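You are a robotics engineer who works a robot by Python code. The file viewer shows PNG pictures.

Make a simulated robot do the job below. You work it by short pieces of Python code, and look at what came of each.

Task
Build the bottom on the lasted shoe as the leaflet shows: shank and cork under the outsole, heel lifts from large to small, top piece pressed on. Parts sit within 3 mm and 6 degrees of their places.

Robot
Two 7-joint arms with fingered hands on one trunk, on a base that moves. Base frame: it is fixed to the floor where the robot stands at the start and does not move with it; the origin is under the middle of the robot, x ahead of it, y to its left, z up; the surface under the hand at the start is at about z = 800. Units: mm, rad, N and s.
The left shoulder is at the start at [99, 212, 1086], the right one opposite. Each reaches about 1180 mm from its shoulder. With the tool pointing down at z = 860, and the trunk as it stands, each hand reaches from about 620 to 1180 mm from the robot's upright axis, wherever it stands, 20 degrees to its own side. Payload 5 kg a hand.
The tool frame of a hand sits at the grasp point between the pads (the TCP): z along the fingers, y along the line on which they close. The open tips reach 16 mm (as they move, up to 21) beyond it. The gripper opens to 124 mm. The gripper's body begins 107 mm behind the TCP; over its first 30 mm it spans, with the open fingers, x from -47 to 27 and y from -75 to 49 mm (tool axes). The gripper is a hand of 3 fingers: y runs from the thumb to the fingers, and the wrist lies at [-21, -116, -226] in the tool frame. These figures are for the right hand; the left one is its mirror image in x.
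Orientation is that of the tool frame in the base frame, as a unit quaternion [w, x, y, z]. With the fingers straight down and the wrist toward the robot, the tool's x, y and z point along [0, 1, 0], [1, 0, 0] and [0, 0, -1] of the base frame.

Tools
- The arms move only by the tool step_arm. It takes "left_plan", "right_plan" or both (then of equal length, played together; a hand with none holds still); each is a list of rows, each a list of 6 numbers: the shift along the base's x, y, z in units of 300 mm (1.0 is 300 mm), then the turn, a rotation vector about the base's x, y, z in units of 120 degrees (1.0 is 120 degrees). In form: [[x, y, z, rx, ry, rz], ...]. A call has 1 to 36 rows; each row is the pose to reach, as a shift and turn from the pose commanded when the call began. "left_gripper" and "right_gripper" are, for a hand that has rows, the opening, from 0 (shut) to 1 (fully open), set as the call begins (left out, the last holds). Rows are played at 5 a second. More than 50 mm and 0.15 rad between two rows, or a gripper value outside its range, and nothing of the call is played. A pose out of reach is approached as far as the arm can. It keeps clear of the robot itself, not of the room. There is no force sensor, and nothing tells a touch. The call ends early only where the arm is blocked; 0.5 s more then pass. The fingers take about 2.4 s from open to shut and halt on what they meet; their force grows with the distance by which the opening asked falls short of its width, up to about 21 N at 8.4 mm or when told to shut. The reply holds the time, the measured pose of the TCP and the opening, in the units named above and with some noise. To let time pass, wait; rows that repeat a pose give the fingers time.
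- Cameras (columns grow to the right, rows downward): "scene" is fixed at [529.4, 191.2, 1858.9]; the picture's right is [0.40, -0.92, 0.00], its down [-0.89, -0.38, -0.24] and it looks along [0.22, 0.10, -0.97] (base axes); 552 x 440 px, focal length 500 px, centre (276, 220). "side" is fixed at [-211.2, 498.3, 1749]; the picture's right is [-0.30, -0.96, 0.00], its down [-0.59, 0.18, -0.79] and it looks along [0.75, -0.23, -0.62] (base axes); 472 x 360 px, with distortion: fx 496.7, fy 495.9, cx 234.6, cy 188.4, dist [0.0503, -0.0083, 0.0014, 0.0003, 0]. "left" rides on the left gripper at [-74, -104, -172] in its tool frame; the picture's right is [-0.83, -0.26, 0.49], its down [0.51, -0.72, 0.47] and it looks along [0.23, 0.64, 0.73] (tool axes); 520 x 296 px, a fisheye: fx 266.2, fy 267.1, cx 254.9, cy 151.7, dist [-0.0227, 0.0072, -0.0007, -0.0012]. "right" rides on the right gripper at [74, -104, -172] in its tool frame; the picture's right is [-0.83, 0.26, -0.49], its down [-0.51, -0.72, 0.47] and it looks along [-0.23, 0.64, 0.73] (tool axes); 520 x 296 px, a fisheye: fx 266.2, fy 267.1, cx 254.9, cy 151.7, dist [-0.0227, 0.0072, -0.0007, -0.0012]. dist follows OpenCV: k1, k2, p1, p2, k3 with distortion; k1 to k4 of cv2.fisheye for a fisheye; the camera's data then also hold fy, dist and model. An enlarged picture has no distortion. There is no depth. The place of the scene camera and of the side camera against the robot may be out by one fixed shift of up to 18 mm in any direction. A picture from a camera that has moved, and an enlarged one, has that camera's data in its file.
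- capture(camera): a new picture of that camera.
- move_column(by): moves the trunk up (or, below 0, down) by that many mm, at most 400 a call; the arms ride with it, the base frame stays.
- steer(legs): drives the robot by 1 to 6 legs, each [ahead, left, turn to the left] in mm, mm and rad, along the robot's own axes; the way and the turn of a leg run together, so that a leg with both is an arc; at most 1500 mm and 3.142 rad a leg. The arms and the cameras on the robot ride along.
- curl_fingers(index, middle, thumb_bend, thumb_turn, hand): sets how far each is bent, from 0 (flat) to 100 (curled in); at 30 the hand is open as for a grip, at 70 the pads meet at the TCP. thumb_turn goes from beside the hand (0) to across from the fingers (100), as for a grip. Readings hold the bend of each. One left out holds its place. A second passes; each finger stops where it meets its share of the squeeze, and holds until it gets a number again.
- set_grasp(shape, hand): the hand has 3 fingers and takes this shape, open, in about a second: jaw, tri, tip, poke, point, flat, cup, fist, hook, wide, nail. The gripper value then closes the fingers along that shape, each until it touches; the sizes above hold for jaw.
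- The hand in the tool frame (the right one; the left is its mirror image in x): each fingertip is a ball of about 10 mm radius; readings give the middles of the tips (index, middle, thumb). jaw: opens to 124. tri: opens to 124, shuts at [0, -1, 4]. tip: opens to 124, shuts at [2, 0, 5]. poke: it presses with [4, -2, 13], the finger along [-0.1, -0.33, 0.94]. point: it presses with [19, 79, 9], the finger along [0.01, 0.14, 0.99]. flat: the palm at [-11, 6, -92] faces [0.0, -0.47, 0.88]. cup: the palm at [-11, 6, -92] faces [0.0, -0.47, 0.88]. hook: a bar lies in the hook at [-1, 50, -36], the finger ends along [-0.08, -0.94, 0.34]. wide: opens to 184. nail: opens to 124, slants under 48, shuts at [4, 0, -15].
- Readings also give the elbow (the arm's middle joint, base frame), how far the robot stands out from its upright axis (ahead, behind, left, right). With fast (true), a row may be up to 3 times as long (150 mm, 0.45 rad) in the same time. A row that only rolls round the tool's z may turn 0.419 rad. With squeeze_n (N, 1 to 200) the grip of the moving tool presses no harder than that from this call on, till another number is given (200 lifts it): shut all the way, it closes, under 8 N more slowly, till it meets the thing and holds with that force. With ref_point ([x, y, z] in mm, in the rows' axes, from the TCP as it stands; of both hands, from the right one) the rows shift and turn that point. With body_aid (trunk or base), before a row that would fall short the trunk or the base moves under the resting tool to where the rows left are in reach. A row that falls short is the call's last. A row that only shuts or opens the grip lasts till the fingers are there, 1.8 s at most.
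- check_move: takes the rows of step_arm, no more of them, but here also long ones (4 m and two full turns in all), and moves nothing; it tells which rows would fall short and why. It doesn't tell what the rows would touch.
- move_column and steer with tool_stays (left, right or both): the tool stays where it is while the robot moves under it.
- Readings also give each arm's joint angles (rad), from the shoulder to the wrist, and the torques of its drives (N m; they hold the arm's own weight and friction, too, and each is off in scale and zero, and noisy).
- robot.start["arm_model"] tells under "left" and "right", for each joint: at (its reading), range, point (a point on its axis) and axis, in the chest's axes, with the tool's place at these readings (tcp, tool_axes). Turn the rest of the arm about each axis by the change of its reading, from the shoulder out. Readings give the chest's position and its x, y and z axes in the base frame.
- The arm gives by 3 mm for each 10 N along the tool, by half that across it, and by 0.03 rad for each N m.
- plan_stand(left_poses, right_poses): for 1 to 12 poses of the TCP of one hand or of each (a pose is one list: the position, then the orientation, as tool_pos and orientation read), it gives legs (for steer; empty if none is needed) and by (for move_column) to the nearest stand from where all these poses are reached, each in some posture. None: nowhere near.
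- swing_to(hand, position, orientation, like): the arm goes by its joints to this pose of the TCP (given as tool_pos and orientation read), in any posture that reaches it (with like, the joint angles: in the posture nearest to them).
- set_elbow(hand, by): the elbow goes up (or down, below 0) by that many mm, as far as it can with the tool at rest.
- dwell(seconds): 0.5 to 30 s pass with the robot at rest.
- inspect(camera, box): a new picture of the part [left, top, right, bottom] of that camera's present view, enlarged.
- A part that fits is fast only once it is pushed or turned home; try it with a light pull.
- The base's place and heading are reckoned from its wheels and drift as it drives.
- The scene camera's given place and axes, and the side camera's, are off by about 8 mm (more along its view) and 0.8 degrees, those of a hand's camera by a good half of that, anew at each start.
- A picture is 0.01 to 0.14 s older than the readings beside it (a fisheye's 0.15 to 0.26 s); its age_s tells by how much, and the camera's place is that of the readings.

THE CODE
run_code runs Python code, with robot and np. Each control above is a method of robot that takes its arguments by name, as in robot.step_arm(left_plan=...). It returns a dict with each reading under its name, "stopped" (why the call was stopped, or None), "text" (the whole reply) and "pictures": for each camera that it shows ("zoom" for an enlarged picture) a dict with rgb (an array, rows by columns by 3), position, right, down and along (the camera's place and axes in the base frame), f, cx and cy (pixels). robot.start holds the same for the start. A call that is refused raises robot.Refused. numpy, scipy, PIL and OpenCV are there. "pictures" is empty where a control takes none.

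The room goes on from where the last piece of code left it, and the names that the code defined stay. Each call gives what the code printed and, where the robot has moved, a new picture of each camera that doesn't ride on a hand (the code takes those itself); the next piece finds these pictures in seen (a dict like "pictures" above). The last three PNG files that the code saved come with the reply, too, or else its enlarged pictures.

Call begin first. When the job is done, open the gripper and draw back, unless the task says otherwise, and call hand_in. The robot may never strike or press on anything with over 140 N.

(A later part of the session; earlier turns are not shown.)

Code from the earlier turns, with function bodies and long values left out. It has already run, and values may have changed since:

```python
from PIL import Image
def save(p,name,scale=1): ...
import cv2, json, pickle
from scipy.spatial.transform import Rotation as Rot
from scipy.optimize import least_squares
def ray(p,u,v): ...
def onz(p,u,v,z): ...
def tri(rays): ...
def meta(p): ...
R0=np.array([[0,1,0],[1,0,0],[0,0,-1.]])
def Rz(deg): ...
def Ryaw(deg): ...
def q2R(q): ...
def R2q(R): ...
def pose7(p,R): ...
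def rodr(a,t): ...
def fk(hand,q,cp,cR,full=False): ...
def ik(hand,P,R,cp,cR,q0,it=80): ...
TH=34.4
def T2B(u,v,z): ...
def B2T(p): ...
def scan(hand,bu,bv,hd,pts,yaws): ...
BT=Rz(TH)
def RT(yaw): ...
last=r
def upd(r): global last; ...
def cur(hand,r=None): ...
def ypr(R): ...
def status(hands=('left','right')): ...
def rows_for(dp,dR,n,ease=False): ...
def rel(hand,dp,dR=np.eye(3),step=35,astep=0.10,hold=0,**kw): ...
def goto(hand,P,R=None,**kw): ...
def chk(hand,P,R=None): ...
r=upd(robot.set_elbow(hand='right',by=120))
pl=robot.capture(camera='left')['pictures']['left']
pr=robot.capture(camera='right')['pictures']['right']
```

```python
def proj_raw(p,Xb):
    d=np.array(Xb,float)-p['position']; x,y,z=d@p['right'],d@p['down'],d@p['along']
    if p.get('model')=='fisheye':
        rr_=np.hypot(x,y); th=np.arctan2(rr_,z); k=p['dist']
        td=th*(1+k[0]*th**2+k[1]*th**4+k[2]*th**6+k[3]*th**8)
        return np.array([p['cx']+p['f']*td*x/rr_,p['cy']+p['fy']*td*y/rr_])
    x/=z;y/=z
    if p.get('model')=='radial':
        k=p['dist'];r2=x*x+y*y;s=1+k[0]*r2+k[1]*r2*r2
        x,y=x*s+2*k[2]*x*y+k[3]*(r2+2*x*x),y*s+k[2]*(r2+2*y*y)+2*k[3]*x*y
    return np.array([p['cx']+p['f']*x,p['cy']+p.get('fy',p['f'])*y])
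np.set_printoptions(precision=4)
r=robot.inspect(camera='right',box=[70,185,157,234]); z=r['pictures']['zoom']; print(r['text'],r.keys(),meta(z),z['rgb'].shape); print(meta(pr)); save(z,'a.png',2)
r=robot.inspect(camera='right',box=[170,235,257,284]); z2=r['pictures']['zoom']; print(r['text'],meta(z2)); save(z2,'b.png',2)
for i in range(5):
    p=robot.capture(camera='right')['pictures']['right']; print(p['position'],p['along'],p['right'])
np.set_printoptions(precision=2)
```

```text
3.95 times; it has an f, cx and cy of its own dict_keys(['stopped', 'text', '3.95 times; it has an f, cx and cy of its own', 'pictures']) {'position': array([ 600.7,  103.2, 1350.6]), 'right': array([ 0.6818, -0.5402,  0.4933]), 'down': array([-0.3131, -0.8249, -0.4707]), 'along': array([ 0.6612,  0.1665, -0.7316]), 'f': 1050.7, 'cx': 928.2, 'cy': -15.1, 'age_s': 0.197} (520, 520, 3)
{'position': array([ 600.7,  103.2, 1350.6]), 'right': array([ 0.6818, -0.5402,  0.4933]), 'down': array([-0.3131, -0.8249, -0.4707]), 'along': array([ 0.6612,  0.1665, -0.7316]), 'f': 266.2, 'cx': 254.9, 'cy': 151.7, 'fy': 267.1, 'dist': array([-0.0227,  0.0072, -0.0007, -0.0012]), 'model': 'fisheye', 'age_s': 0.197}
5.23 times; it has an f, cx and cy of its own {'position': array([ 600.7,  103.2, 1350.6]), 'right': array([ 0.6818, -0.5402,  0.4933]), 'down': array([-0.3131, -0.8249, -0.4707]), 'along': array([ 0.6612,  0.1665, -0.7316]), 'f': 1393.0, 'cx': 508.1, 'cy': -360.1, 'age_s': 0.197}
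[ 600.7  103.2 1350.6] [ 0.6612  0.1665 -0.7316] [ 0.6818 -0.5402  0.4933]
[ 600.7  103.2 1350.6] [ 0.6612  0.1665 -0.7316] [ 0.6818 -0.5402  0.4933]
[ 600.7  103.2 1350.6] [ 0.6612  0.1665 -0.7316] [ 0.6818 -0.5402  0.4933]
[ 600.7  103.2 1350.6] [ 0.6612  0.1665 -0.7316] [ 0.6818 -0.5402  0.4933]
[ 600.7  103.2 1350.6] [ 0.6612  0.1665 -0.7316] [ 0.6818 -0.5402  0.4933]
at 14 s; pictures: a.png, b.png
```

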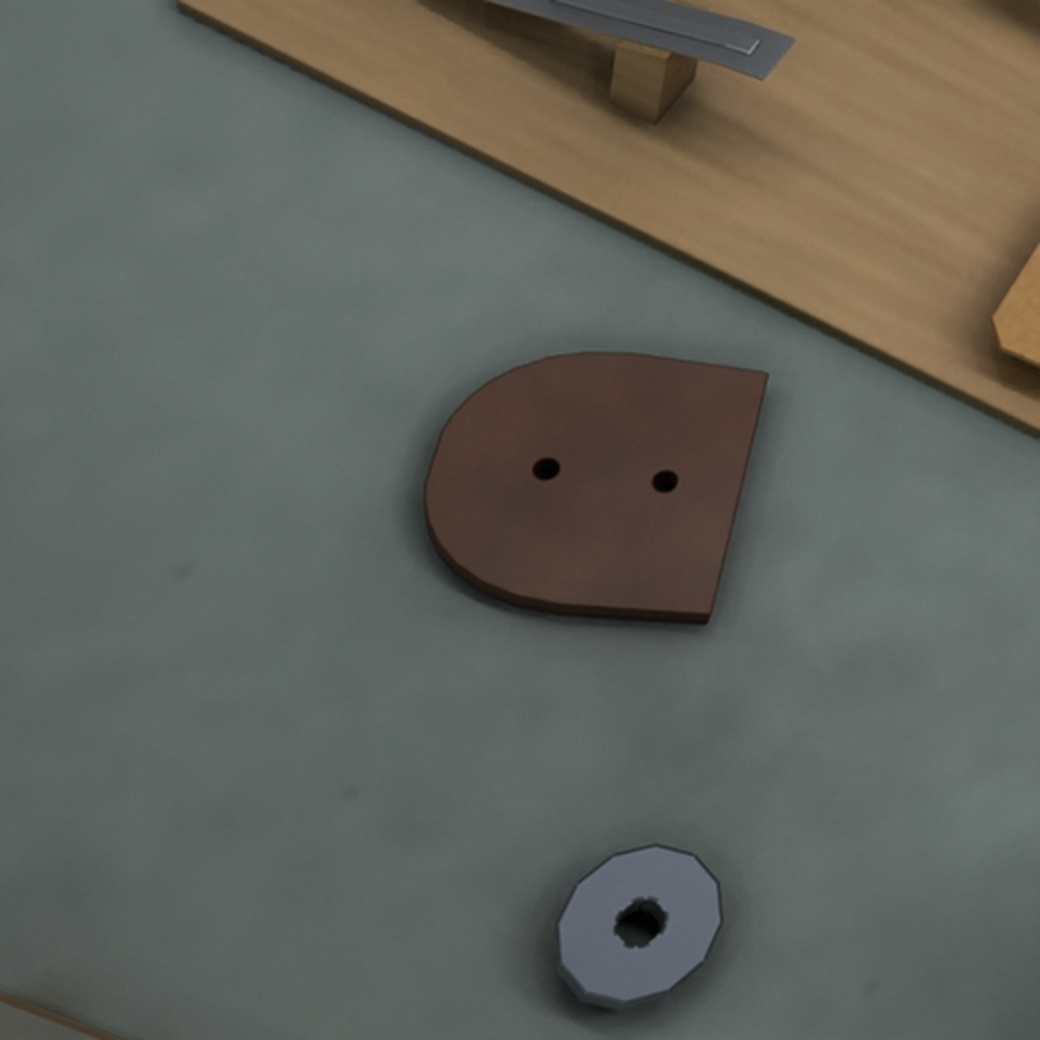

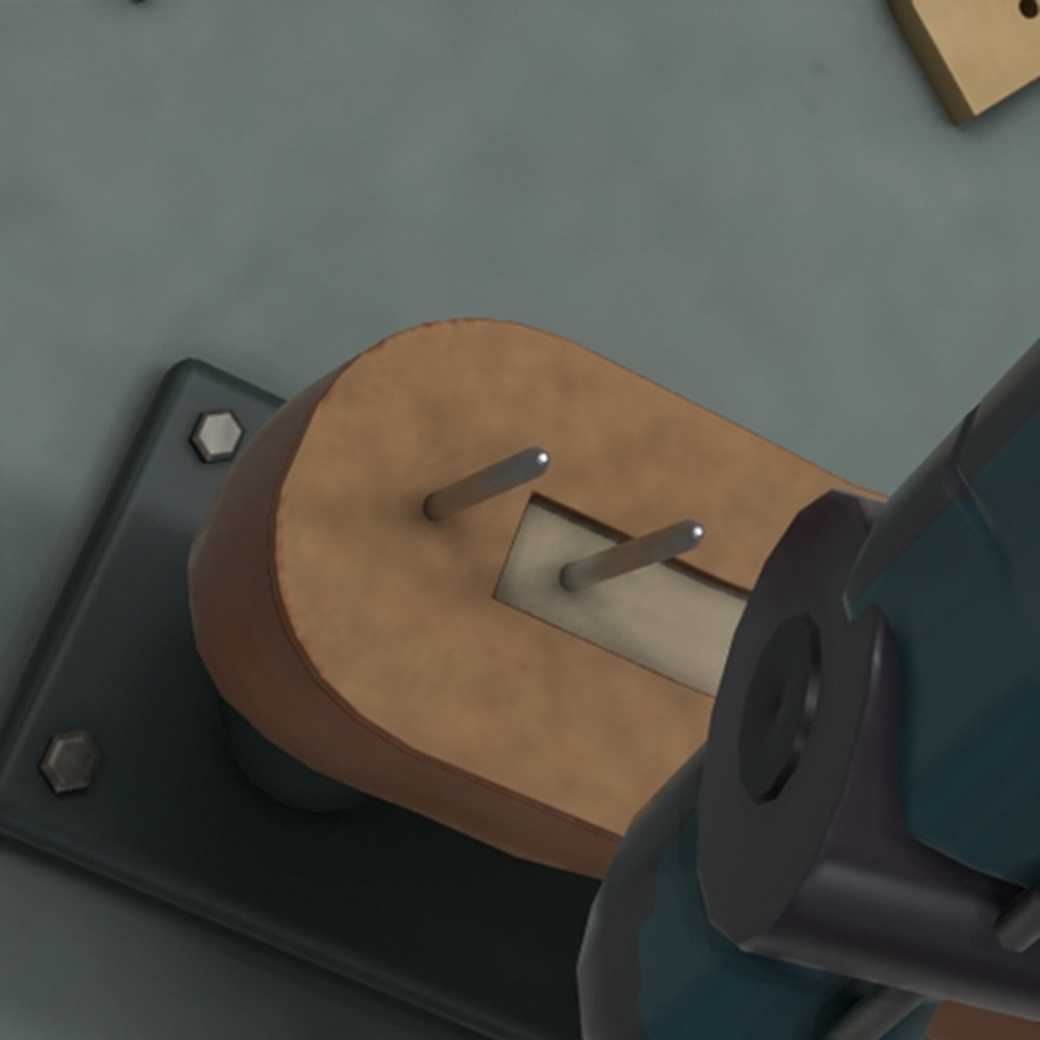

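```python
L=[]
for i in range(8):
    r=upd(robot.dwell(seconds=0.5)); p=robot.capture(camera='right')['pictures']['right']
    P,R=cur('right')
    Rc=np.c_[p['right'],p['down'],p['along']]
    L.append(np.r_[P,ypr(R),B2T(p['position']),np.degrees(Rot.from_matrix(Rc).as_rotvec()),last['robot x, y, heading']])
np.set_printoptions(precision=3); L=np.array(L); print(L); print(L.std(0)); np.set_printoptions(precision=2)
```

```text
[[ 657.383 -330.257 1179.5     -0.349    0.       0.     553.755 -254.332 1350.6   -145.916   38.432  -51.962   77.4   -164.       0.59 ]
 [ 657.465 -330.314 1179.5     -0.349    0.       0.     553.837 -254.389 1350.6   -145.918   38.439  -51.959   77.4   -164.       0.59 ]
 [ 657.548 -330.37  1179.4     -0.349    0.       0.     553.92  -254.445 1350.6   -145.924   38.437  -51.955   77.4   -164.       0.59 ]
 [ 657.548 -330.37  1179.5     -0.349    0.       0.     553.92  -254.445 1350.6   -145.922   38.427  -51.96    77.4   -164.       0.59 ]
 [ 657.465 -330.314 1179.5     -0.349    0.       0.     553.837 -254.389 1350.6   -145.918   38.431  -51.956   77.4   -164.       0.59 ]
 [ 657.465 -330.314 1179.5     -0.349    0.       0.     553.837 -254.389 1350.6   -145.918   38.43   -51.96    77.4   -164.       0.59 ]
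 [ 657.465 -330.314 1179.5     -0.349    0.       0.     553.837 -254.389 1350.6   -145.918   38.43   -51.96    77.4   -164.       0.59 ]
 [ 657.548 -330.37  1179.5     -0.349    0.       0.     553.837 -254.389 1350.6   -145.918   38.43   -51.96    77.4   -164.       0.59 ]]
[0.055 0.037 0.033 0.    0.    0.    0.049 0.034 0.    0.003 0.004 0.002 0.    0.    0.   ]
at 18 s; pictures: scene, side
```

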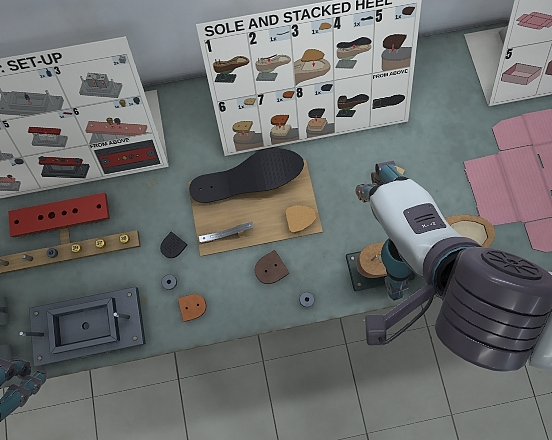

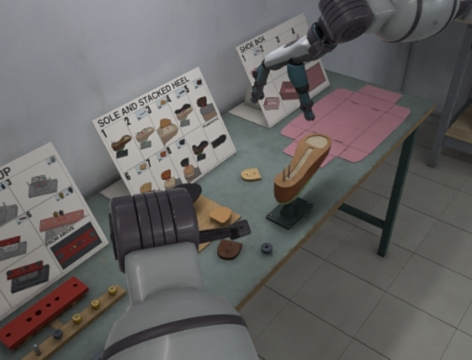

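```python
CAL={c:np.zeros(6) for c in ('left','right','scene','side')}
def orth(M):
    U,_,V=np.linalg.svd(M); return U@V
class Pic:
    def __init__(s,cam,p):
        s.cam=cam; s.rgb=p['rgb']; s.raw=meta(p)
        s.o0=BT.T@np.array(p['position']); s.R0=orth(BT.T@np.c_[p['right'],p['down'],p['along']])
        s.f=p['f'];s.cx=p['cx'];s.cy=p['cy'];s.fy=p.get('fy',p['f']);s.model=p.get('model');s.dist=p.get('dist')
        s.tools={h:cur(h) for h in ('left','right')}; s.t=last['time_s']
    def pose(s,c=None):
        c=CAL[s.cam] if c is None else c
        return s.o0+s.R0@c[:3], s.R0@Rot.from_rotvec(c[3:]).as_matrix()
    def proj(s,X,c=None):
        o,R=s.pose(c); d=(np.asarray(X,float)-o)@R; x,y,z=d[...,0],d[...,1],d[...,2]
        if s.model=='fisheye':
            r_=np.hypot(x,y)+1e-9; th=np.arctan2(r_,z); k=s.dist
            td=th*(1+k[0]*th**2+k[1]*th**4+k[2]*th**6+k[3]*th**8); x=td*x/r_;y=td*y/r_
        else:
            x=x/z;y=y/z
            if s.model=='radial':
                k=s.dist;r2=x*x+y*y;q=1+k[0]*r2+k[1]*r2*r2
                x,y=x*q+2*k[2]*x*y+k[3]*(r2+2*x*x),y*q+k[2]*(r2+2*y*y)+2*k[3]*x*y
        return np.stack([s.cx+s.f*x,s.cy+s.fy*y],-1)
    def ray(s,u,v):
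        o,R=s.pose(); p=dict(s.raw); p.update(position=o,right=R[:,0],down=R[:,1],along=R[:,2]); return ray(p,u,v)
    def onz(s,u,v,z):
        o,d=s.ray(u,v); return o+d*(z-o[2])/d[2]
    def save(s,n,k=2): save({'rgb':s.rgb},n,k)
def cap(cam): return Pic(cam,robot.capture(camera=cam)['pictures'][cam])
SZ={'left':(520,296),'right':(520,296),'scene':(552,440),'side':(472,360)}
def zoom(cam,X,half=40,full=None):
    full=full or cap(cam); X=np.array(X,float)
    o,R=full.pose(); d=(X-o)@R
    if d[2]<0.3*np.linalg.norm(d): return None
    c=full.proj(X); W,H=SZ[cam]
    if not(2<c[0]<W-2 and 2<c[1]<H-2): return None
    h=max(8,half*full.f/np.linalg.norm(d))
    box=[max(0,c[0]-h),max(0,c[1]-h),min(W,c[0]+h),min(H,c[1]+h)]
    return Pic(cam,robot.inspect(camera=cam,box=[int(round(b)) for b in box])['pictures']['zoom'])
def rect(pic,C,half,res=0.2,ax=None):
    """top view on plane through C; picture right = -v, up = +u"""
    hx,hy=(half,half) if np.isscalar(half) else half
    nx,ny=int(2*hx/res),int(2*hy/res)
    a=(np.arange(nx)+.5)*res-hx; b=(np.arange(ny)+.5)*res-hy
    e1,e2=ax if ax is not None else (np.array([0,-1.,0]),np.array([-1.,0,0]))
    G=np.array(C,float)+a[None,:,None]*e1+b[:,None,None]*e2
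    uv=pic.proj(G).astype(np.float32)-0.5
    im=cv2.remap(pic.rgb,uv[...,0],uv[...,1],cv2.INTER_CUBIC)
    back=lambda x,y: np.array(C,float)+((x+.5)*res-hx)*e1+((y+.5)*res-hy)*e2
    return im,back
def mosaic(ims,name,cols=3,size=None):
    ims=[i if size is None else cv2.resize(i,(size,int(size*i.shape[0]/i.shape[1])),interpolation=cv2.INTER_CUBIC) for i in ims]
    h=max(i.shape[0] for i in ims);w=max(i.shape[1] for i in ims);rows=(len(ims)+cols-1)//cols
    M=np.zeros((rows*h,min(cols,len(ims))*w,3),np.uint8)
    for k,i in enumerate(ims): M[k//cols*h:k//cols*h+i.shape[0],k%cols*w:k%cols*w+i.shape[1]]=i
    Image.fromarray(M).save(name)
fr=cap('right')
LM0={'brown':fr.onz(228/2,416/2,812),'tan':fr.onz(507/2,431/2,812),'orange':fr.onz(81/2,362/2,812)}
print(LM0)
ims=[]
for cam in ('right','left','scene','side'):
    f=cap(cam)
    for n,X in LM0.items():
        z=zoom(cam,X,50,f)
        if z is not None: print(cam,n,z.f,z.rgb.shape); ims.append(rect(z,X,50,0.33)[0])
mosaic(ims,'a.png',3)
```

```text
{'brown': array([ 701.04, -186.86,  812.  ]), 'tan': array([ 846.49, -478.8 ,  812.  ]), 'orange': array([658.75, -19.22, 812.  ])}
right brown 1887.4 (520, 520, 3)
right tan 1939.8 (520, 520, 3)
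right orange 1288.4 (520, 520, 3)
left brown 1939.8 (520, 520, 3)
left tan 1939.8 (520, 520, 3)
left orange 1939.8 (520, 520, 3)
scene brown 4681.6 (440, 552, 3)
scene tan 5000.8 (440, 552, 3)
scene orange 4584.0 (440, 552, 3)
side brown 4803.9 (357, 472, 3)
side tan 5533.3 (357, 472, 3)
side orange 4358.2 (357, 472, 3)
at 18 s; pictures: a.png
```

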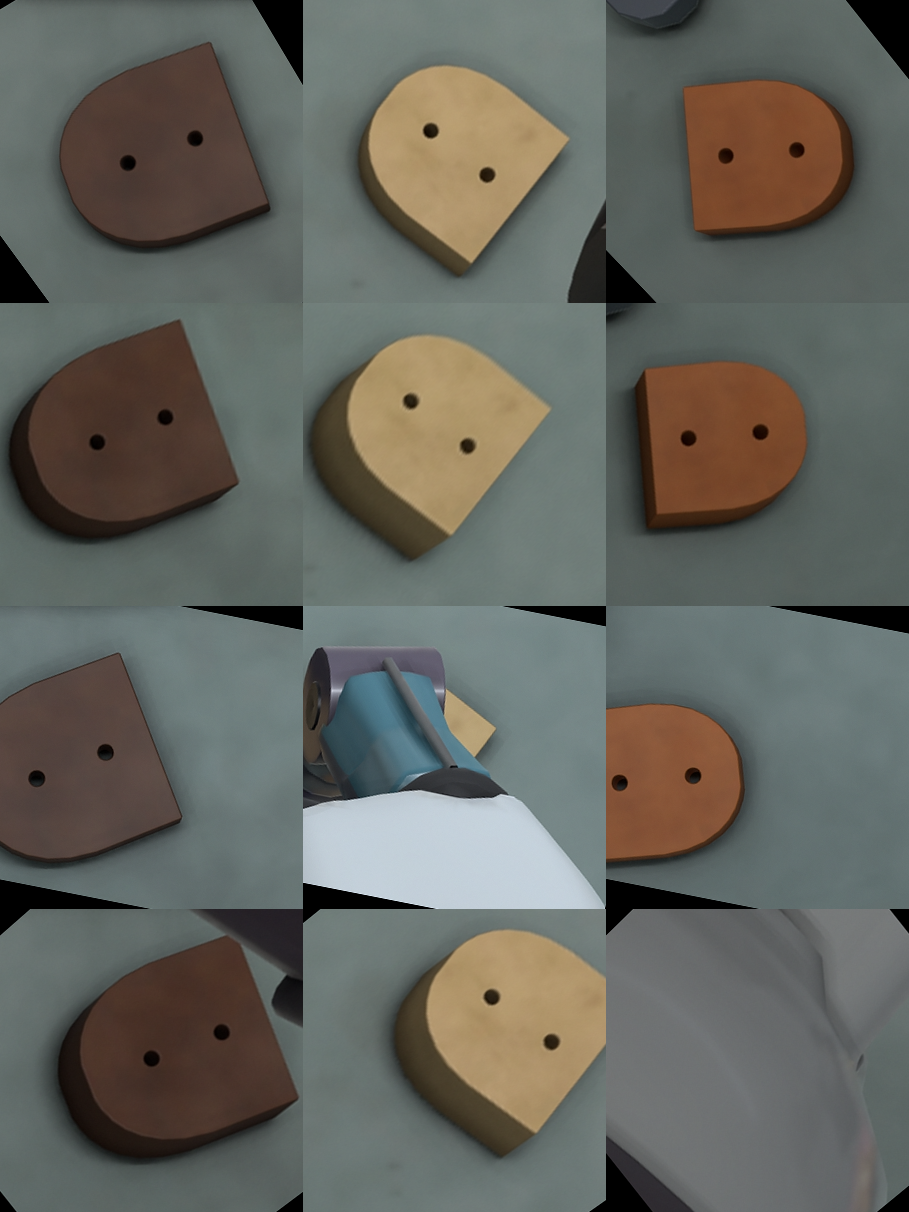

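```python
from scipy import ndimage as ndi
def fit_circle_edge(g,x,y,rp,pol=1,nr=48):
    # g float image; find strongest dark->bright edge near radius rp round (x,y)
    for it in range(3):
        ang=np.arange(nr)*2*np.pi/nr; rs=np.linspace(0.55*rp,1.5*rp,60)
        pr_=ndi.map_coordinates(g,[y+np.outer(np.sin(ang),rs),x+np.outer(np.cos(ang),rs)],order=1)
        d=pol*ndi.gaussian_filter1d(pr_,2.5,axis=1,order=1); k=d.argmax(1); re=rs[k]
        px,py=x+re*np.cos(ang),y+re*np.sin(ang)
        s=least_squares(lambda c:np.hypot(px-c[0],py-c[1])-c[2],[x,y,rp],loss='soft_l1',f_scale=0.03*rp)
        x,y=s.x[:2]
    return x,y,s.x[2],float(np.median(np.abs(s.fun)))
def holes(pic,C,half=45,dia=5.0,n=2,res=0.1,gap=24.,ax=None,minc=0.25):
    im,back=rect(pic,C,half,res,ax); g=im[...,0].astype(np.float32); valid=(im.sum(2)>0)
    rp=dia/2/res; k=int(rp*1.9); yy,xx=np.mgrid[-k:k+1,-k:k+1]; rr_=np.hypot(xx,yy)
    lg=np.log(g+8); inn=cv2.filter2D(lg,-1,((rr_<rp*.85)/(rr_<rp*.85).sum()).astype(np.float32))
    outs=[]
    for a in range(6):
        m=(rr_>rp*1.2)&(rr_<rp*1.8)&((np.floor((np.arctan2(yy,xx)+np.pi)/(2*np.pi)*6)%6)==a)
        outs.append(cv2.filter2D(lg,-1,(m/m.sum()).astype(np.float32)))
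    sc=np.min(outs,0)-inn; sc[~cv2.erode(valid.astype(np.uint8),np.ones((2*k,2*k),np.uint8)).astype(bool)]=-9
    c=[]
    for i in range(5):
        y,x=np.unravel_index(sc.argmax(),sc.shape)
        if sc[y,x]<minc: break
        c.append((x,y,sc[y,x])); sc[max(0,y-2*k):y+2*k,max(0,x-2*k):x+2*k]=-9
    if n==2:
        prs=[(a[2]+b[2],a,b) for i,a in enumerate(c) for b in c[i+1:] if abs(np.hypot(a[0]-b[0],a[1]-b[1])*res-gap)<0.12*gap]
        if not prs: return None
        c=max(prs,key=lambda t:t[0])[1:]
    else:
        if not c: return None
        c=c[:n]
    out=[]
    for x,y,_ in c:
        x,y,r_,e=fit_circle_edge(g,x,y,rp); X=back(x,y); out.append(dict(X=X,uv=pic.proj(X),dia=2*r_*res,err=e*res))
    out.sort(key=lambda h:-h['X'][1])
    return out
OBS=[]; VIEWS=[]
def collect(cams,half=60):
    for cam in cams:
        f=cap(cam); vid=len(VIEWS); VIEWS.append(f); got=[]
        for n,X in LM0.items():
            Xc=X+(np.array([0,15,0]) if cam=='scene' and not CAL['scene'].any() else 0)
            z=zoom(cam,Xc,half,f)
            if z is None: continue
            h=holes(z,Xc,55)
            if h is None or max(a['err'] for a in h)>0.15: continue
            for i,a in enumerate(h): OBS.append((vid,z,n+str(i),a['uv']))
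            got.append((n,np.round(h[0]['X'][:2],1).tolist(),round(h[0]['dia'],2),round(np.linalg.norm(h[0]['X']-h[1]['X']),2)))
        print(cam,got)
collect(['right','left','scene','side'])
def armpts(hand,r=None):
    r=r or last; cp=np.array(r['chest position']);cR=np.array(r['chest axes']).T
    P,R,pts,axs=fk(hand,r[hand+'_joint angles'],cp,cR,True)
    return (BT.T@pts.T).T, B2T(P)
print(armpts('right'))
for P,y in [([640,-60,1000],0),([640,-100,1050],40),([700,-100,1050],-35),([760,-330,1150],30),([720,-380,1150],-30)]:
    print(chk('right',P,RT(y)).split('\n')[0])
```

```text
right [('tan', [853.3, -471.0], np.float64(4.98), np.float64(23.66)), ('orange', [657.3, -8.8], np.float64(5.06), np.float64(23.49))]
left [('tan', [864.0, -464.4], np.float64(4.99), np.float64(23.85)), ('orange', [664.1, 3.6], np.float64(5.14), np.float64(23.87))]
scene [('orange', [650.4, 26.3], np.float64(5.36), np.float64(24.33))]
side [('brown', [701.6, -186.9], np.float64(5.14), np.float64(24.74)), ('tan', [867.3, -491.0], np.float64(5.14), np.float64(24.69))]
(array([[   6.08, -307.34, 1341.34],
       [   5.57, -391.04, 1341.34],
       [  95.55, -502.69, 1348.44],
       [ 332.96, -740.6 , 1368.86],
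       [ 421.97, -625.96, 1382.78],
       [ 541.71, -351.42, 1405.09],
       [ 574.77, -351.62, 1361.16]]), array([ 657.63, -330.95, 1179.54]))
every row is in reach
every row is in reach
every row is in reach
every row is in reach
every row is in reach
at 18 s; pictures: scene, side, 102_zoom.png, 103_zoom.png, 104_zoom.png
```

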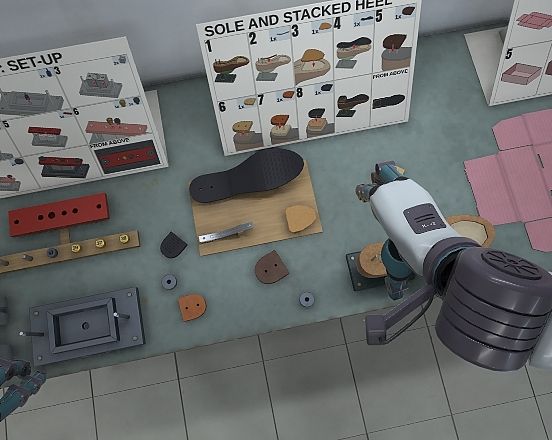

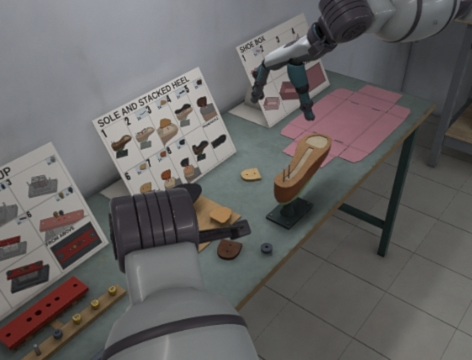

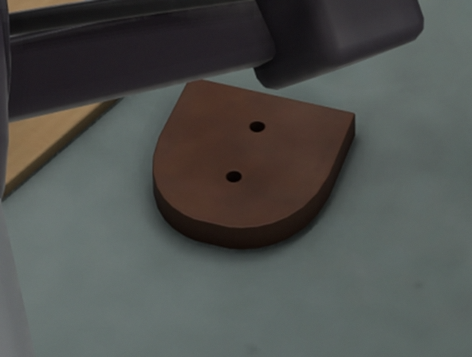

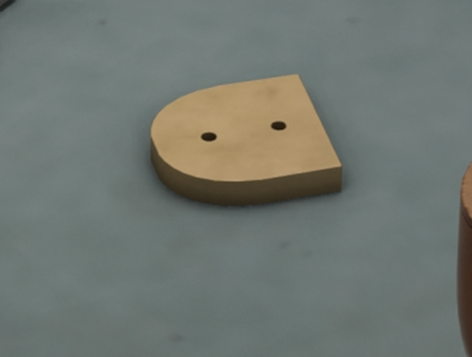

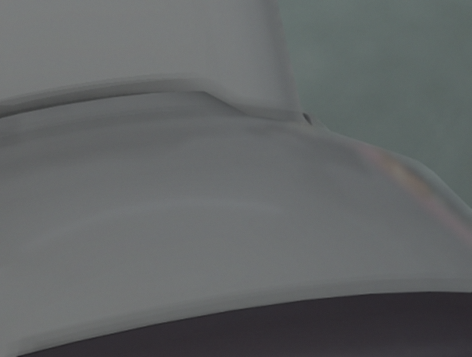

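```python
for cam in ('right','left','scene'):
    z=zoom(cam,LM0['brown'],60); h=holes(z,LM0['brown'],55); print(h)
im=rect(z,LM0['brown'],55,0.2)[0]; mosaic([im],'a.png')
```

```text
None
None
None
at 18 s; pictures: a.png
```

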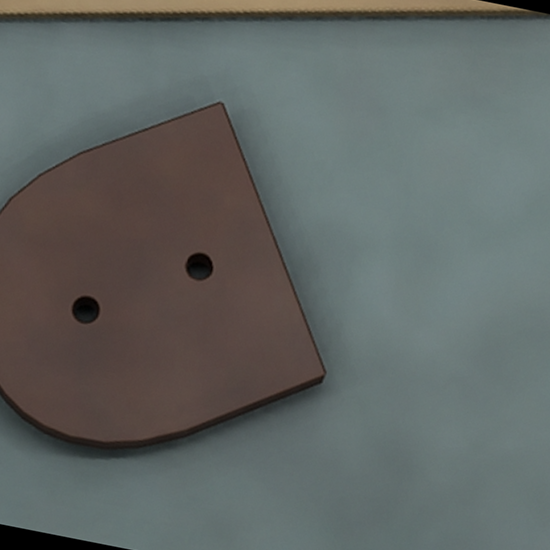

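```python
_rect=rect
def rect(pic,C,half,res=0.2,ax=None):
    old=pic.rgb; pic.rgb=np.maximum(old,8)
    im,back=_rect(pic,C,half,res,ax); pic.rgb=old
    return im,back
def rel(hand,dp,dR=np.eye(3),step=35,astep=0.10,hold=0,**kw):
    ang=Rot.from_matrix(dR).magnitude()
    n=max(1,int(np.ceil(np.linalg.norm(dp)/step)),int(np.ceil(ang/astep)))
    assert n+hold<=36,n
    rows=rows_for(dp,dR,n); rows+= [rows[-1]]*hold
    r=upd(robot.step_arm(**{hand+'_plan':rows},**kw))
    if r['stopped']: print('STOPPED',r['stopped'])
    ex=[l for l in r['text'].split('\n') if not any(l.startswith(k) for k in ('time_s','left_','right_','trunk','robot x','stands','chest','left joints allow','right joints allow'))]
    if ex: print(ex)
    return r
def wait(s=1.0): return upd(robot.dwell(seconds=s))
OBS.clear();VIEWS.clear()
collect(['right','left','scene','side'])
for P,y in [([760,-400,1150],25),([720,-400,1120],-30),([700,-120,1120],-35),([640,-60,1000],0),([640,-150,1080],40),([640,-300,1150],50),([600,-420,1180],10)]:
    goto('right',P,RT(y)); wait(1); status(['right']); collect(['right'])
collect(['scene','side'])
```

```text
right [('brown', [697.3, -179.0], np.float64(5.12), np.float64(23.59)), ('tan', [853.3, -471.0], np.float64(4.99), np.float64(23.67)), ('orange', [657.3, -8.8], np.float64(5.08), np.float64(23.49))]
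left [('brown', [705.1, -169.0], np.float64(5.1), np.float64(23.94)), ('tan', [864.0, -464.4], np.float64(4.98), np.float64(23.85)), ('orange', [664.1, 3.6], np.float64(5.12), np.float64(23.86))]
scene [('brown', [694.0, -149.0], np.float64(5.47), np.float64(24.29)), ('orange', [650.4, 26.3], np.float64(5.35), np.float64(24.33))]
side [('brown', [701.6, -187.0], np.float64(5.16), np.float64(24.73)), ('tan', [867.3, -491.0], np.float64(5.18), np.float64(24.71))]
right P [ 761.79 -401.86 1148.9 ] ypr [25.47 -0.28 -0.16] open 123.7 elbow [ 322.01 -751.2  1342.2 ] q [ 1.84  0.92 -1.51  1.69  1.35 -1.02  0.38]
right [('brown', [701.8, -182.1], np.float64(5.1), np.float64(23.56)), ('tan', [857.9, -473.4], np.float64(5.04), np.float64(23.68)), ('orange', [662.1, -12.3], np.float64(5.01), np.float64(23.4))]
right P [ 719.55 -398.76 1121.1 ] ypr [-30.03   0.16   0.01] open 123.7 elbow [ 353.92 -725.66 1348.1 ] q [ 1.85  0.83 -1.58  1.87  0.94 -1.56  1.56]
right [('brown', [697.2, -179.1], np.float64(5.24), np.float64(23.61)), ('tan', [853.1, -470.3], np.float64(5.0), np.float64(23.62))]
right P [ 700.52 -119.46 1118.8 ] ypr [-35.37   0.33   0.16] open 123.7 elbow [ 472.5  -497.08 1339.8 ] q [ 1.84  0.29 -1.57  1.67  0.98 -1.82  1.92]
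right [('brown', [696.1, -173.9], np.float64(5.12), np.float64(23.59)), ('orange', [656.4, -3.3], np.float64(4.97), np.float64(23.64))]
right P [ 640.09  -60.27 1001.7 ] ypr [0.06 0.05 0.1 ] open 123.7 elbow [ 466.46 -518.64 1290.8 ] q [ 1.74  0.33 -1.7   1.84  0.78 -1.43  1.61]
right [('orange', [657.5, -5.2], np.float64(5.04), np.float64(23.5))]
right P [ 640.53 -149.9  1080.8 ] ypr [40.31 -0.14 -0.21] open 123.7 elbow [ 408.47 -652.72 1346.7 ] q [ 1.86  0.65 -1.68  1.94  1.13 -0.96  0.74]
right [('brown', [702.1, -178.6], np.float64(5.14), np.float64(23.63)), ('orange', [662.2, -7.9], np.float64(5.07), np.float64(23.51))]
right P [ 638.05 -299.2  1149.5 ] ypr [49.75 -0.34  0.13] open 123.7 elbow [ 315.05 -757.83 1377.1 ] q [ 1.95  0.94 -1.64  1.95  1.53 -0.92  0.18]
right [('brown', [703.5, -180.9], np.float64(5.1), np.float64(23.62)), ('orange', [663.6, -10.8], np.float64(4.99), np.float64(23.42))]
right P [ 600.47 -419.39 1179.9 ] ypr [10.17  0.08 -0.41] open 123.7 elbow [ 225.79 -814.03 1385.7 ] q [ 2.03  1.15 -1.66  2.17  1.19 -1.19  0.92]
right [('brown', [696.6, -182.4], np.float64(5.07), np.float64(23.55)), ('tan', [852.9, -474.4], np.float64(5.01), np.float64(23.68)), ('orange', [656.5, -12.3], np.float64(5.03), np.float64(23.41))]
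scene [('brown', [694.0, -149.0], np.float64(5.46), np.float64(24.29)), ('tan', [858.3, -445.8], np.float64(5.25), np.float64(24.22)), ('orange', [650.4, 26.3], np.float64(5.36), np.float64(24.33))]
side [('brown', [701.6, -187.0], np.float64(5.15), np.float64(24.71)), ('tan', [867.3, -491.0], np.float64(5.14), np.float64(24.71))]
at 40 s; pictures: scene, side, 177_zoom.png, 178_zoom.png, 179_zoom.png
```

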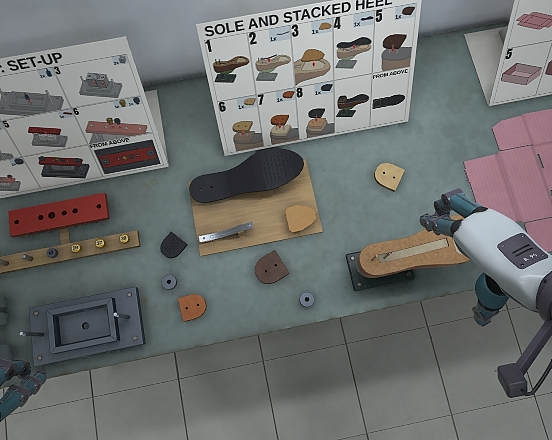

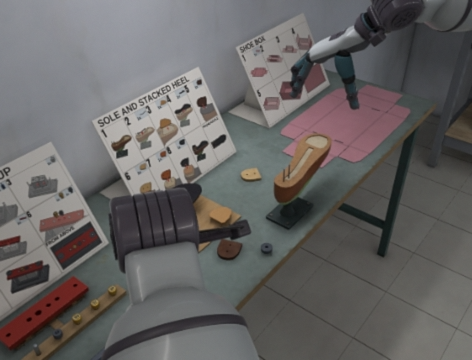

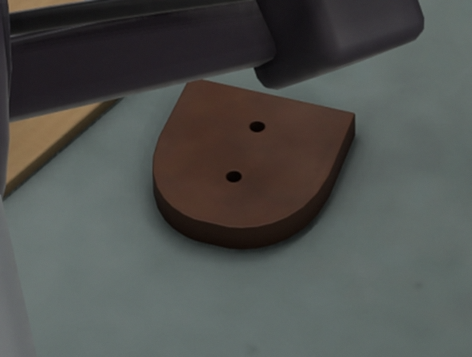

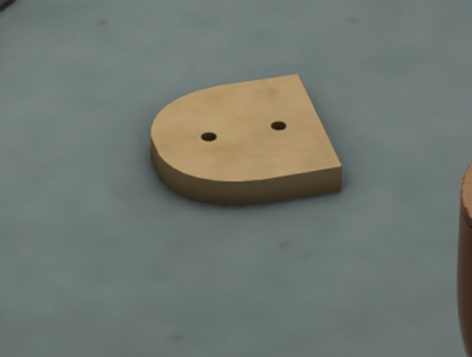

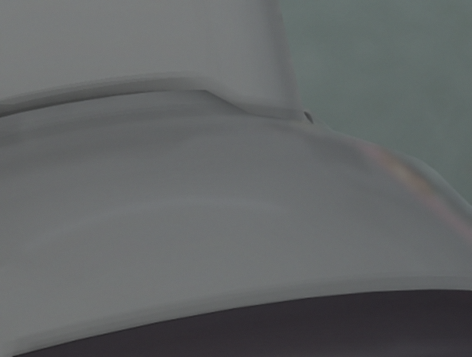

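```python
def RT(yaw,pitch=0,roll=0): return Rot.from_euler('ZYX',[yaw,pitch,roll],degrees=True).as_matrix()@R0
for P,a in [([760,-330,1130],(10,-25,0)),([720,-280,1130],(10,0,25)),([720,-330,1130],(10,20,0)),([720,-330,1150],(10,0,-22)),([620,-480,1180],(10,0,0))]:
    c=chk('right',P,RT(*a)).split('\n')[0]
    if not c.startswith('every'): print('skip',P,a,c); continue
    goto('right',P,RT(*a)); wait(1); status(['right']); collect(['right'])
for P,a in [([640,60,1080],(-40,0,0)),([700,-60,1050],(-20,0,0)),([720,-100,1100],(-70,0,0)),([740,-60,1050],(-40,-25,0)),([700,0,1100],(-40,0,-25)),([700,0,1100],(-30,15,15)),([600,150,1120],(-30,0,0))]:
    c=chk('left',P,RT(*a)).split('\n')[0]
    if not c.startswith('every'): print('skip',P,a,c); continue
    goto('left',P,RT(*a)); wait(1); status(['left']); collect(['left'])
collect(['scene','side'])
cap('left').save('a.png')
```

```text
right P [ 760.03 -329.03 1129.2 ] ypr [ 10.13 -24.81   0.26] open 123.7 elbow [ 321.33 -752.55 1332.1 ] q [ 1.82  0.92 -1.67  1.98  0.49 -0.92  1.3 ]
right []
right P [ 722.3  -281.99 1130.  ] ypr [ 9.71  0.18 25.01] open 123.7 elbow [ 331.36 -741.97 1350.  ] q [ 1.86  0.89 -1.64  1.82  1.35 -0.79  1.  ]
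right [('brown', [698.8, -179.3], np.float64(5.17), np.float64(23.61)), ('tan', [854.4, -471.0], np.float64(5.04), np.float64(23.65)), ('orange', [659.2, -9.3], np.float64(5.02), np.float64(23.42))]
right P [ 718.62 -330.74 1129.  ] ypr [10.08 19.88  0.03] open 123.7 elbow [ 384.66 -677.75 1405.4 ] q [ 2.01  0.71 -1.74  1.62  1.5  -1.28  0.75]
right [('brown', [697.9, -181.6], np.float64(5.25), np.float64(23.58)), ('orange', [658.1, -11.7], np.float64(5.07), np.float64(23.46))]
right P [ 720.06 -331.12 1151.  ] ypr [ 10.16  -0.01 -22.13] open 123.7 elbow [ 383.89 -668.98 1442.7 ] q [ 2.12  0.68 -1.88  1.89  0.99 -1.34  1.  ]
right [('brown', [700.4, -181.8], np.float64(5.24), np.float64(23.73)), ('tan', [856.7, -475.7], np.float64(5.07), np.float64(23.8))]
right P [ 620.84 -479.03 1182.6 ] ypr [9.95 0.04 0.11] open 123.7 elbow [ 191.53 -829.72 1395.  ] q [ 2.14  1.22 -1.78  2.09  1.26 -1.1   0.78]
right [('brown', [697.1, -185.3], np.float64(5.1), np.float64(23.52)), ('tan', [852.9, -476.2], np.float64(5.03), np.float64(23.59)), ('orange', [657.4, -15.5], np.float64(5.0), np.float64(23.41))]
left P [ 642.06   60.31 1081.  ] ypr [-40.08  -0.24   0.09] open 123.9 elbow [ 246.51  376.83 1103.9 ] q [ 0.95  0.85 -0.46  1.97  1.15 -1.42 -0.  ]
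left [('brown', [705.5, -170.2], np.float64(5.13), np.float64(23.89)), ('tan', [864.4, -465.3], np.float64(5.05), np.float64(23.89)), ('orange', [664.6, 1.8], np.float64(5.13), np.float64(23.79))]
left P [ 700.64  -57.86 1049.1 ] ypr [-20.02   0.05   0.25] open 124.0 elbow [ 319.14  274.75 1068.4 ] q [ 1.05  0.58 -0.64  1.9   0.72 -1.52  0.43]
left [('brown', [703.1, -169.4], np.float64(5.17), np.float64(23.69)), ('tan', [859.7, -462.4], np.float64(5.08), np.float64(23.74)), ('orange', [663.0, 2.1], np.float64(5.1), np.float64(23.66))]
left P [ 719.52 -101.45 1098.9 ] ypr [-70.3    0.05   0.15] open 124.0 elbow [ 381.37  242.8  1120.7 ] q [ 1.24  0.5  -0.66  1.6   1.29 -1.52 -0.45]
left [('brown', [704.0, -175.0], np.float64(5.19), np.float64(23.86)), ('tan', [862.1, -470.1], np.float64(5.06), np.float64(23.94))]
left P [ 740.07  -59.4  1052.5 ] ypr [-39.81 -24.97  -0.71] open 124.0 elbow [ 251.57  288.65 1016.3 ] q [ 0.84  0.59 -0.43  1.85  0.96 -1.   -0.11]
left [('brown', [704.9, -172.0], np.float64(5.14), np.float64(23.75)), ('tan', [862.5, -466.8], np.float64(5.03), np.float64(23.87))]
left P [ 700.16   -0.69 1099.6 ] ypr [-39.68  -0.16 -24.68] open 124.0 elbow [ 314.8   305.23 1088.6 ] q [ 1.07  0.64 -0.43  1.62  1.4  -1.5   0.02]
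left [('brown', [703.2, -170.1], np.float64(5.1), np.float64(23.71)), ('tan', [860.9, -463.0], np.float64(5.05), np.float64(23.68))]
left P [ 701.26    0.74 1099.2 ] ypr [-30.1   15.36  14.69] open 124.0 elbow [ 366.34  292.   1152.4 ] q [ 1.3   0.62 -0.8   1.8   0.85 -1.75  0.16]
left [('brown', [703.7, -169.4], np.float64(5.21), np.float64(23.84)), ('orange', [664.0, 2.8], np.float64(5.13), np.float64(23.76))]
left P [ 597.4   150.14 1120.2 ] ypr [-29.78  -0.09   0.24] open 124.0 elbow [ 170.93  443.98 1165.5 ] q [ 0.86  1.09 -0.35  2.06  1.24 -1.37  0.14]
left [('brown', [705.3, -168.7], np.float64(5.1), np.float64(23.82)), ('tan', [862.9, -463.3], np.float64(5.02), np.float64(23.74)), ('orange', [664.8, 3.4], np.float64(5.13), np.float64(23.77))]
scene [('brown', [694.0, -149.0], np.float64(5.47), np.float64(24.3)), ('tan', [858.3, -445.8], np.float64(5.25), np.float64(24.21)), ('orange', [650.4, 26.3], np.float64(5.37), np.float64(24.33))]
side [('brown', [701.6, -187.0], np.float64(5.13), np.float64(24.73)), ('tan', [867.3, -491.0], np.float64(5.16), np.float64(24.68))]
at 76 s; pictures: scene, side, a.png
```

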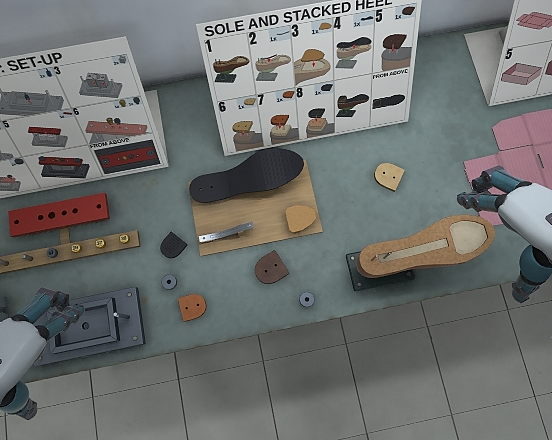

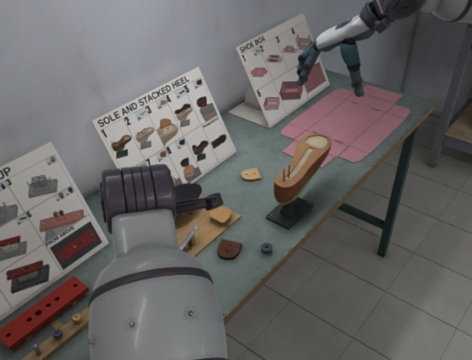

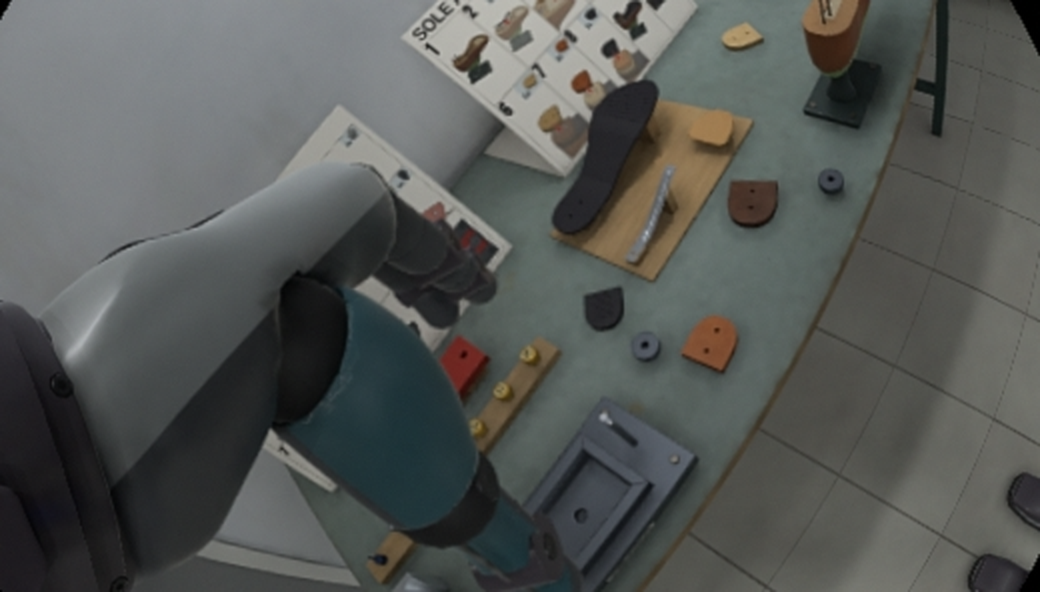

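```python
def ba(OBS,cams=('left','right','scene','side'),verbose=True):
    names=sorted(set(o[2] for o in OBS if o[1].cam in cams)); ob=[o for o in OBS if o[1].cam in cams]
    X0=np.array([tri([o[1].ray(*o[3]) for o in ob if o[2]==n])[0] for n in names])
    x0=np.r_[np.concatenate([CAL[c] for c in cams]),X0.ravel()]
    nc=len(cams)
    def res(x,raw=False):
        C={c:x[6*i:6*i+6] for i,c in enumerate(cams)}; X=x[6*nc:].reshape(-1,3); out=[]
        for vid,z,n,uv in ob:
            P=X[names.index(n)]; o,R=z.pose(C[z.cam]); dist=(P-o)@R[:,2]
            out.append((z.proj(P,C[z.cam])-uv)*dist/z.f)
        if raw: return np.array(out)
        pri=[np.r_[C[c][:3]/(5 if c in('left','right') else 20),C[c][3:]/(0.009 if c in('left','right') else 0.016)] for c in cams]
        return np.r_[np.array(out).ravel()/0.2,np.concatenate(pri)]
    s=least_squares(res,x0,x_scale='jac',loss='soft_l1'); E=res(s.x,True)
    cov=np.linalg.inv(s.jac.T@s.jac); sd=np.sqrt(np.diag(cov))
    C={c:s.x[6*i:6*i+6] for i,c in enumerate(cams)}; X=dict(zip(names,s.x[6*nc:].reshape(-1,3)))
    if verbose:
        for i,c in enumerate(cams): print(c,C[c][:3],np.degrees(C[c][3:]),'sd',sd[6*i:6*i+3],np.degrees(sd[6*i+3:6*i+6]))
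        for i,n in enumerate(names): print(n,X[n],sd[6*nc+3*i:6*nc+3*i+3])
        for v in sorted(set(o[0] for o in ob)):
            e=E[[o[0]==v for o in ob]]; print(v,VIEWS[v].cam,'mean',e.mean(0),'rms %.2f'%np.sqrt((e**2).mean()))
    return C,X
C,X=ba(OBS)
```

```text
left [-1.06 -3.53 -3.76] [-0.17  0.38  0.2 ] sd [0.6  0.38 0.3 ] [0.04 0.06 0.04]
right [ 0.47 -2.66 -5.05] [ 0.45 -0.22  0.36] sd [0.35 0.49 0.25] [0.04 0.03 0.03]
scene [19.44 -9.57 18.33] [-0.01  0.23  0.97] sd [ 7.5  10.56  0.9 ] [0.58 0.41 0.1 ]
side [-6.44  0.11 19.49] [-0.48 -0.    0.84] sd [ 9.67 10.43 10.25] [0.4  0.37 0.45]
brown0 [ 701.39 -172.89  811.52] [0.18 0.14 0.26]
brown1 [ 709.52 -195.41  811.53] [0.18 0.14 0.27]
orange0 [661.31   0.57 811.78] [0.19 0.17 0.33]
orange1 [663.23 -23.32 811.75] [0.19 0.16 0.31]
tan0 [ 858.01 -468.09  811.87] [0.26 0.25 0.4 ]
tan1 [ 843.16 -486.83  811.92] [0.26 0.27 0.42]
0 right mean [2.01 0.82] rms 1.58
1 left mean [-0.08  0.03] rms 0.12
2 scene mean [ 0. -0.] rms 0.01
3 side mean [-0.  0.] rms 0.01
4 right mean [0.41 0.78] rms 0.72
5 right mean [0.09 1.62] rms 1.26
6 right mean [0.83 0.12] rms 0.68
7 right mean [-0.08 -0.89] rms 0.63
8 right mean [-0.25 -0.06] rms 0.20
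9 right mean [-0.58 -0.07] rms 0.41
10 right mean [ 1.22 -0.07] rms 1.03
11 scene mean [ 0. -0.] rms 0.01
12 side mean [ 0. -0.] rms 0.01
14 right mean [-0.19 -0.25] rms 0.30
15 right mean [-0.39 -0.72] rms 0.63
16 right mean [-0.12  0.33] rms 0.38
17 right mean [-0.46 -0.9 ] rms 0.75
18 left mean [0.91 0.47] rms 0.75
19 left mean [-0.03 -0.52] rms 0.50
20 left mean [-0.21  2.27] rms 1.61
21 left mean [-0.41  0.26] rms 0.47
22 left mean [-0.16 -0.44] rms 0.34
23 left mean [-0.47 -0.19] rms 0.42
24 left mean [ 0.47 -0.14] rms 0.41
25 scene mean [-0.  0.] rms 0.01
26 side mean [0. 0.] rms 0.01
at 76 s; pictures: none, as the robot has not moved
```

```python
CAL.update(C); LMX=dict(X)
_init=Pic.__init__
def init2(s,cam,p):
    _init(s,cam,p); s.state={k:v for k,v in last.items() if k not in('pictures','text')}
Pic.__init__=init2
SV={}
for n,P,h in [('heel',[665,-350,975],50),('mid',[665,-440,990],60),('toe',[665,-540,1000],60)]:
    for c in ('scene','side'): SV[n,c]=zoom(c,P,h)
mosaic([SV[n,'scene'].rgb for n in('heel','mid','toe')]+[SV[n,'side'].rgb for n in('heel','mid','toe')],'a.png',3)
print(chk('right',[640,-420,1090],RT(-10)))
```

```text
every row is in reach
right fingertips at the last pose, as now bent (base frame): [[825.0, 52.0, 1084.0], [836.0, 30.0, 1083.0], [698.0, -15.0, 1086.0]]
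at 76 s; pictures: scene, side, a.png
```

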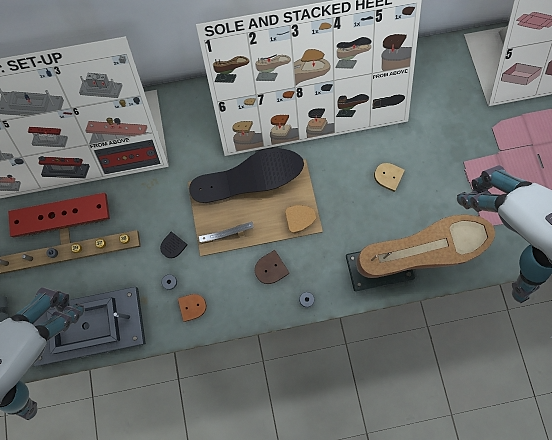

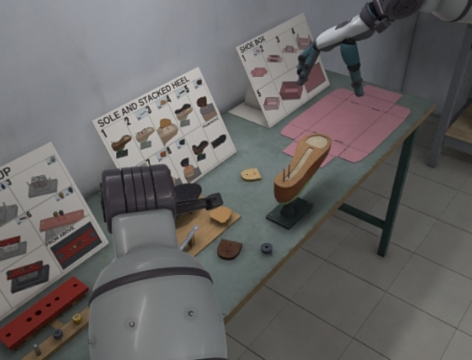

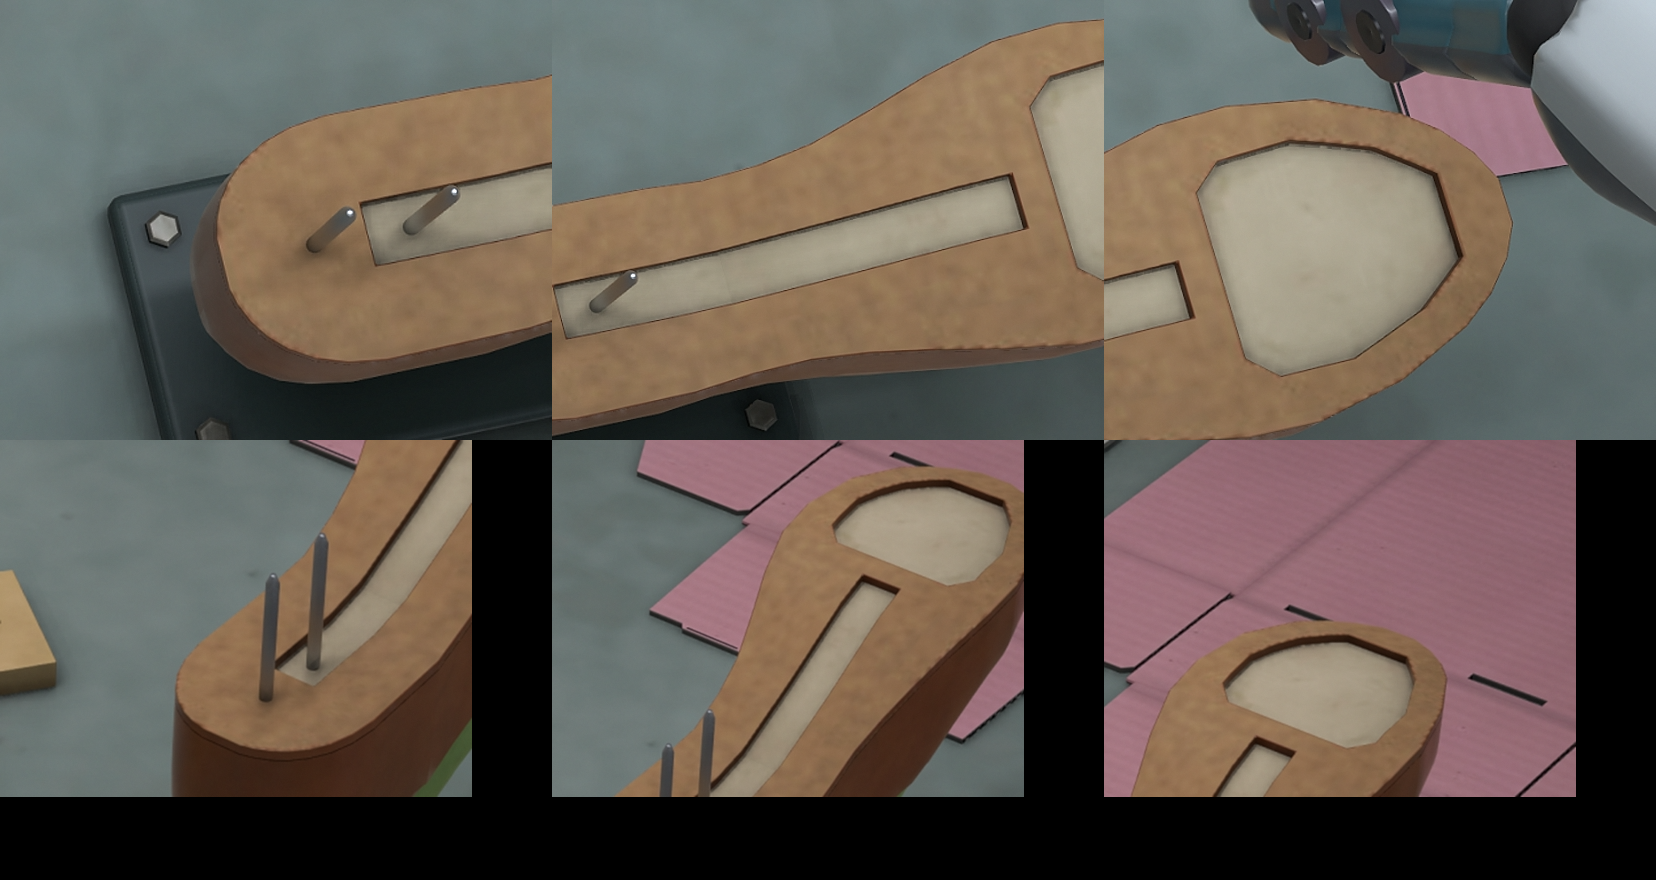

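```python
def marks(lst):
    return tri([p.ray(u,v) for p,u,v in lst])
print('pin1tip',marks([(SV['heel','scene'],350,212),(SV['heel','side'],273,575-440)]))
print('pin1base',marks([(SV['heel','scene'],314,246),(SV['heel','side'],266,698-440)]))
print('slotend',marks([(SV['mid','scene'],1013-552,174),(SV['mid','side'],863-552,575-440)]))
goto('right',[690,-480,1100],RT(0)); wait(1); status(['right'])
goto('left',[740,-150,1050],RT(-60)); wait(1); status(['left'])
for n,P,h in [('heel',[660,-335,965],45),('mid',[660,-450,985],45),('toe',[660,-510,990],45)]:
    for c in ('right','left'): SV[n,c]=zoom(c,P,h)
mosaic([SV[n,c].rgb for c in ('right','left') for n in('heel','mid','toe') if SV[n,c] is not None],'a.png',3)
mosaic([cap('right').rgb,cap('left').rgb],'b.png',2)
```

```text
pin1tip (array([ 662.88, -365.39,  981.34]), [0.32856129518864846, 0.32856129518858634])
pin1base (array([ 662.27, -364.96,  939.35]), [0.22994941077219758, 0.22994941077228723])
slotend (array([ 668.7 , -497.02,  974.86]), [0.21572245808981103, 0.21572245808990184])
right P [ 689.17 -478.18 1099.3 ] ypr [0.16 0.01 0.26] open 123.7 elbow [ 252.14 -800.32 1383.3 ] q [ 2.05  1.09 -1.87  1.94  1.08 -1.03  1.02]
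left P [ 741.93 -148.54 1050.5 ] ypr [-59.98   0.     0.  ] open 124.0 elbow [ 385.23  218.7  1102.1 ] q [ 1.22  0.45 -0.74  1.58  1.14 -1.39 -0.28]
at 82 s; pictures: scene, side, a.png, b.png
```

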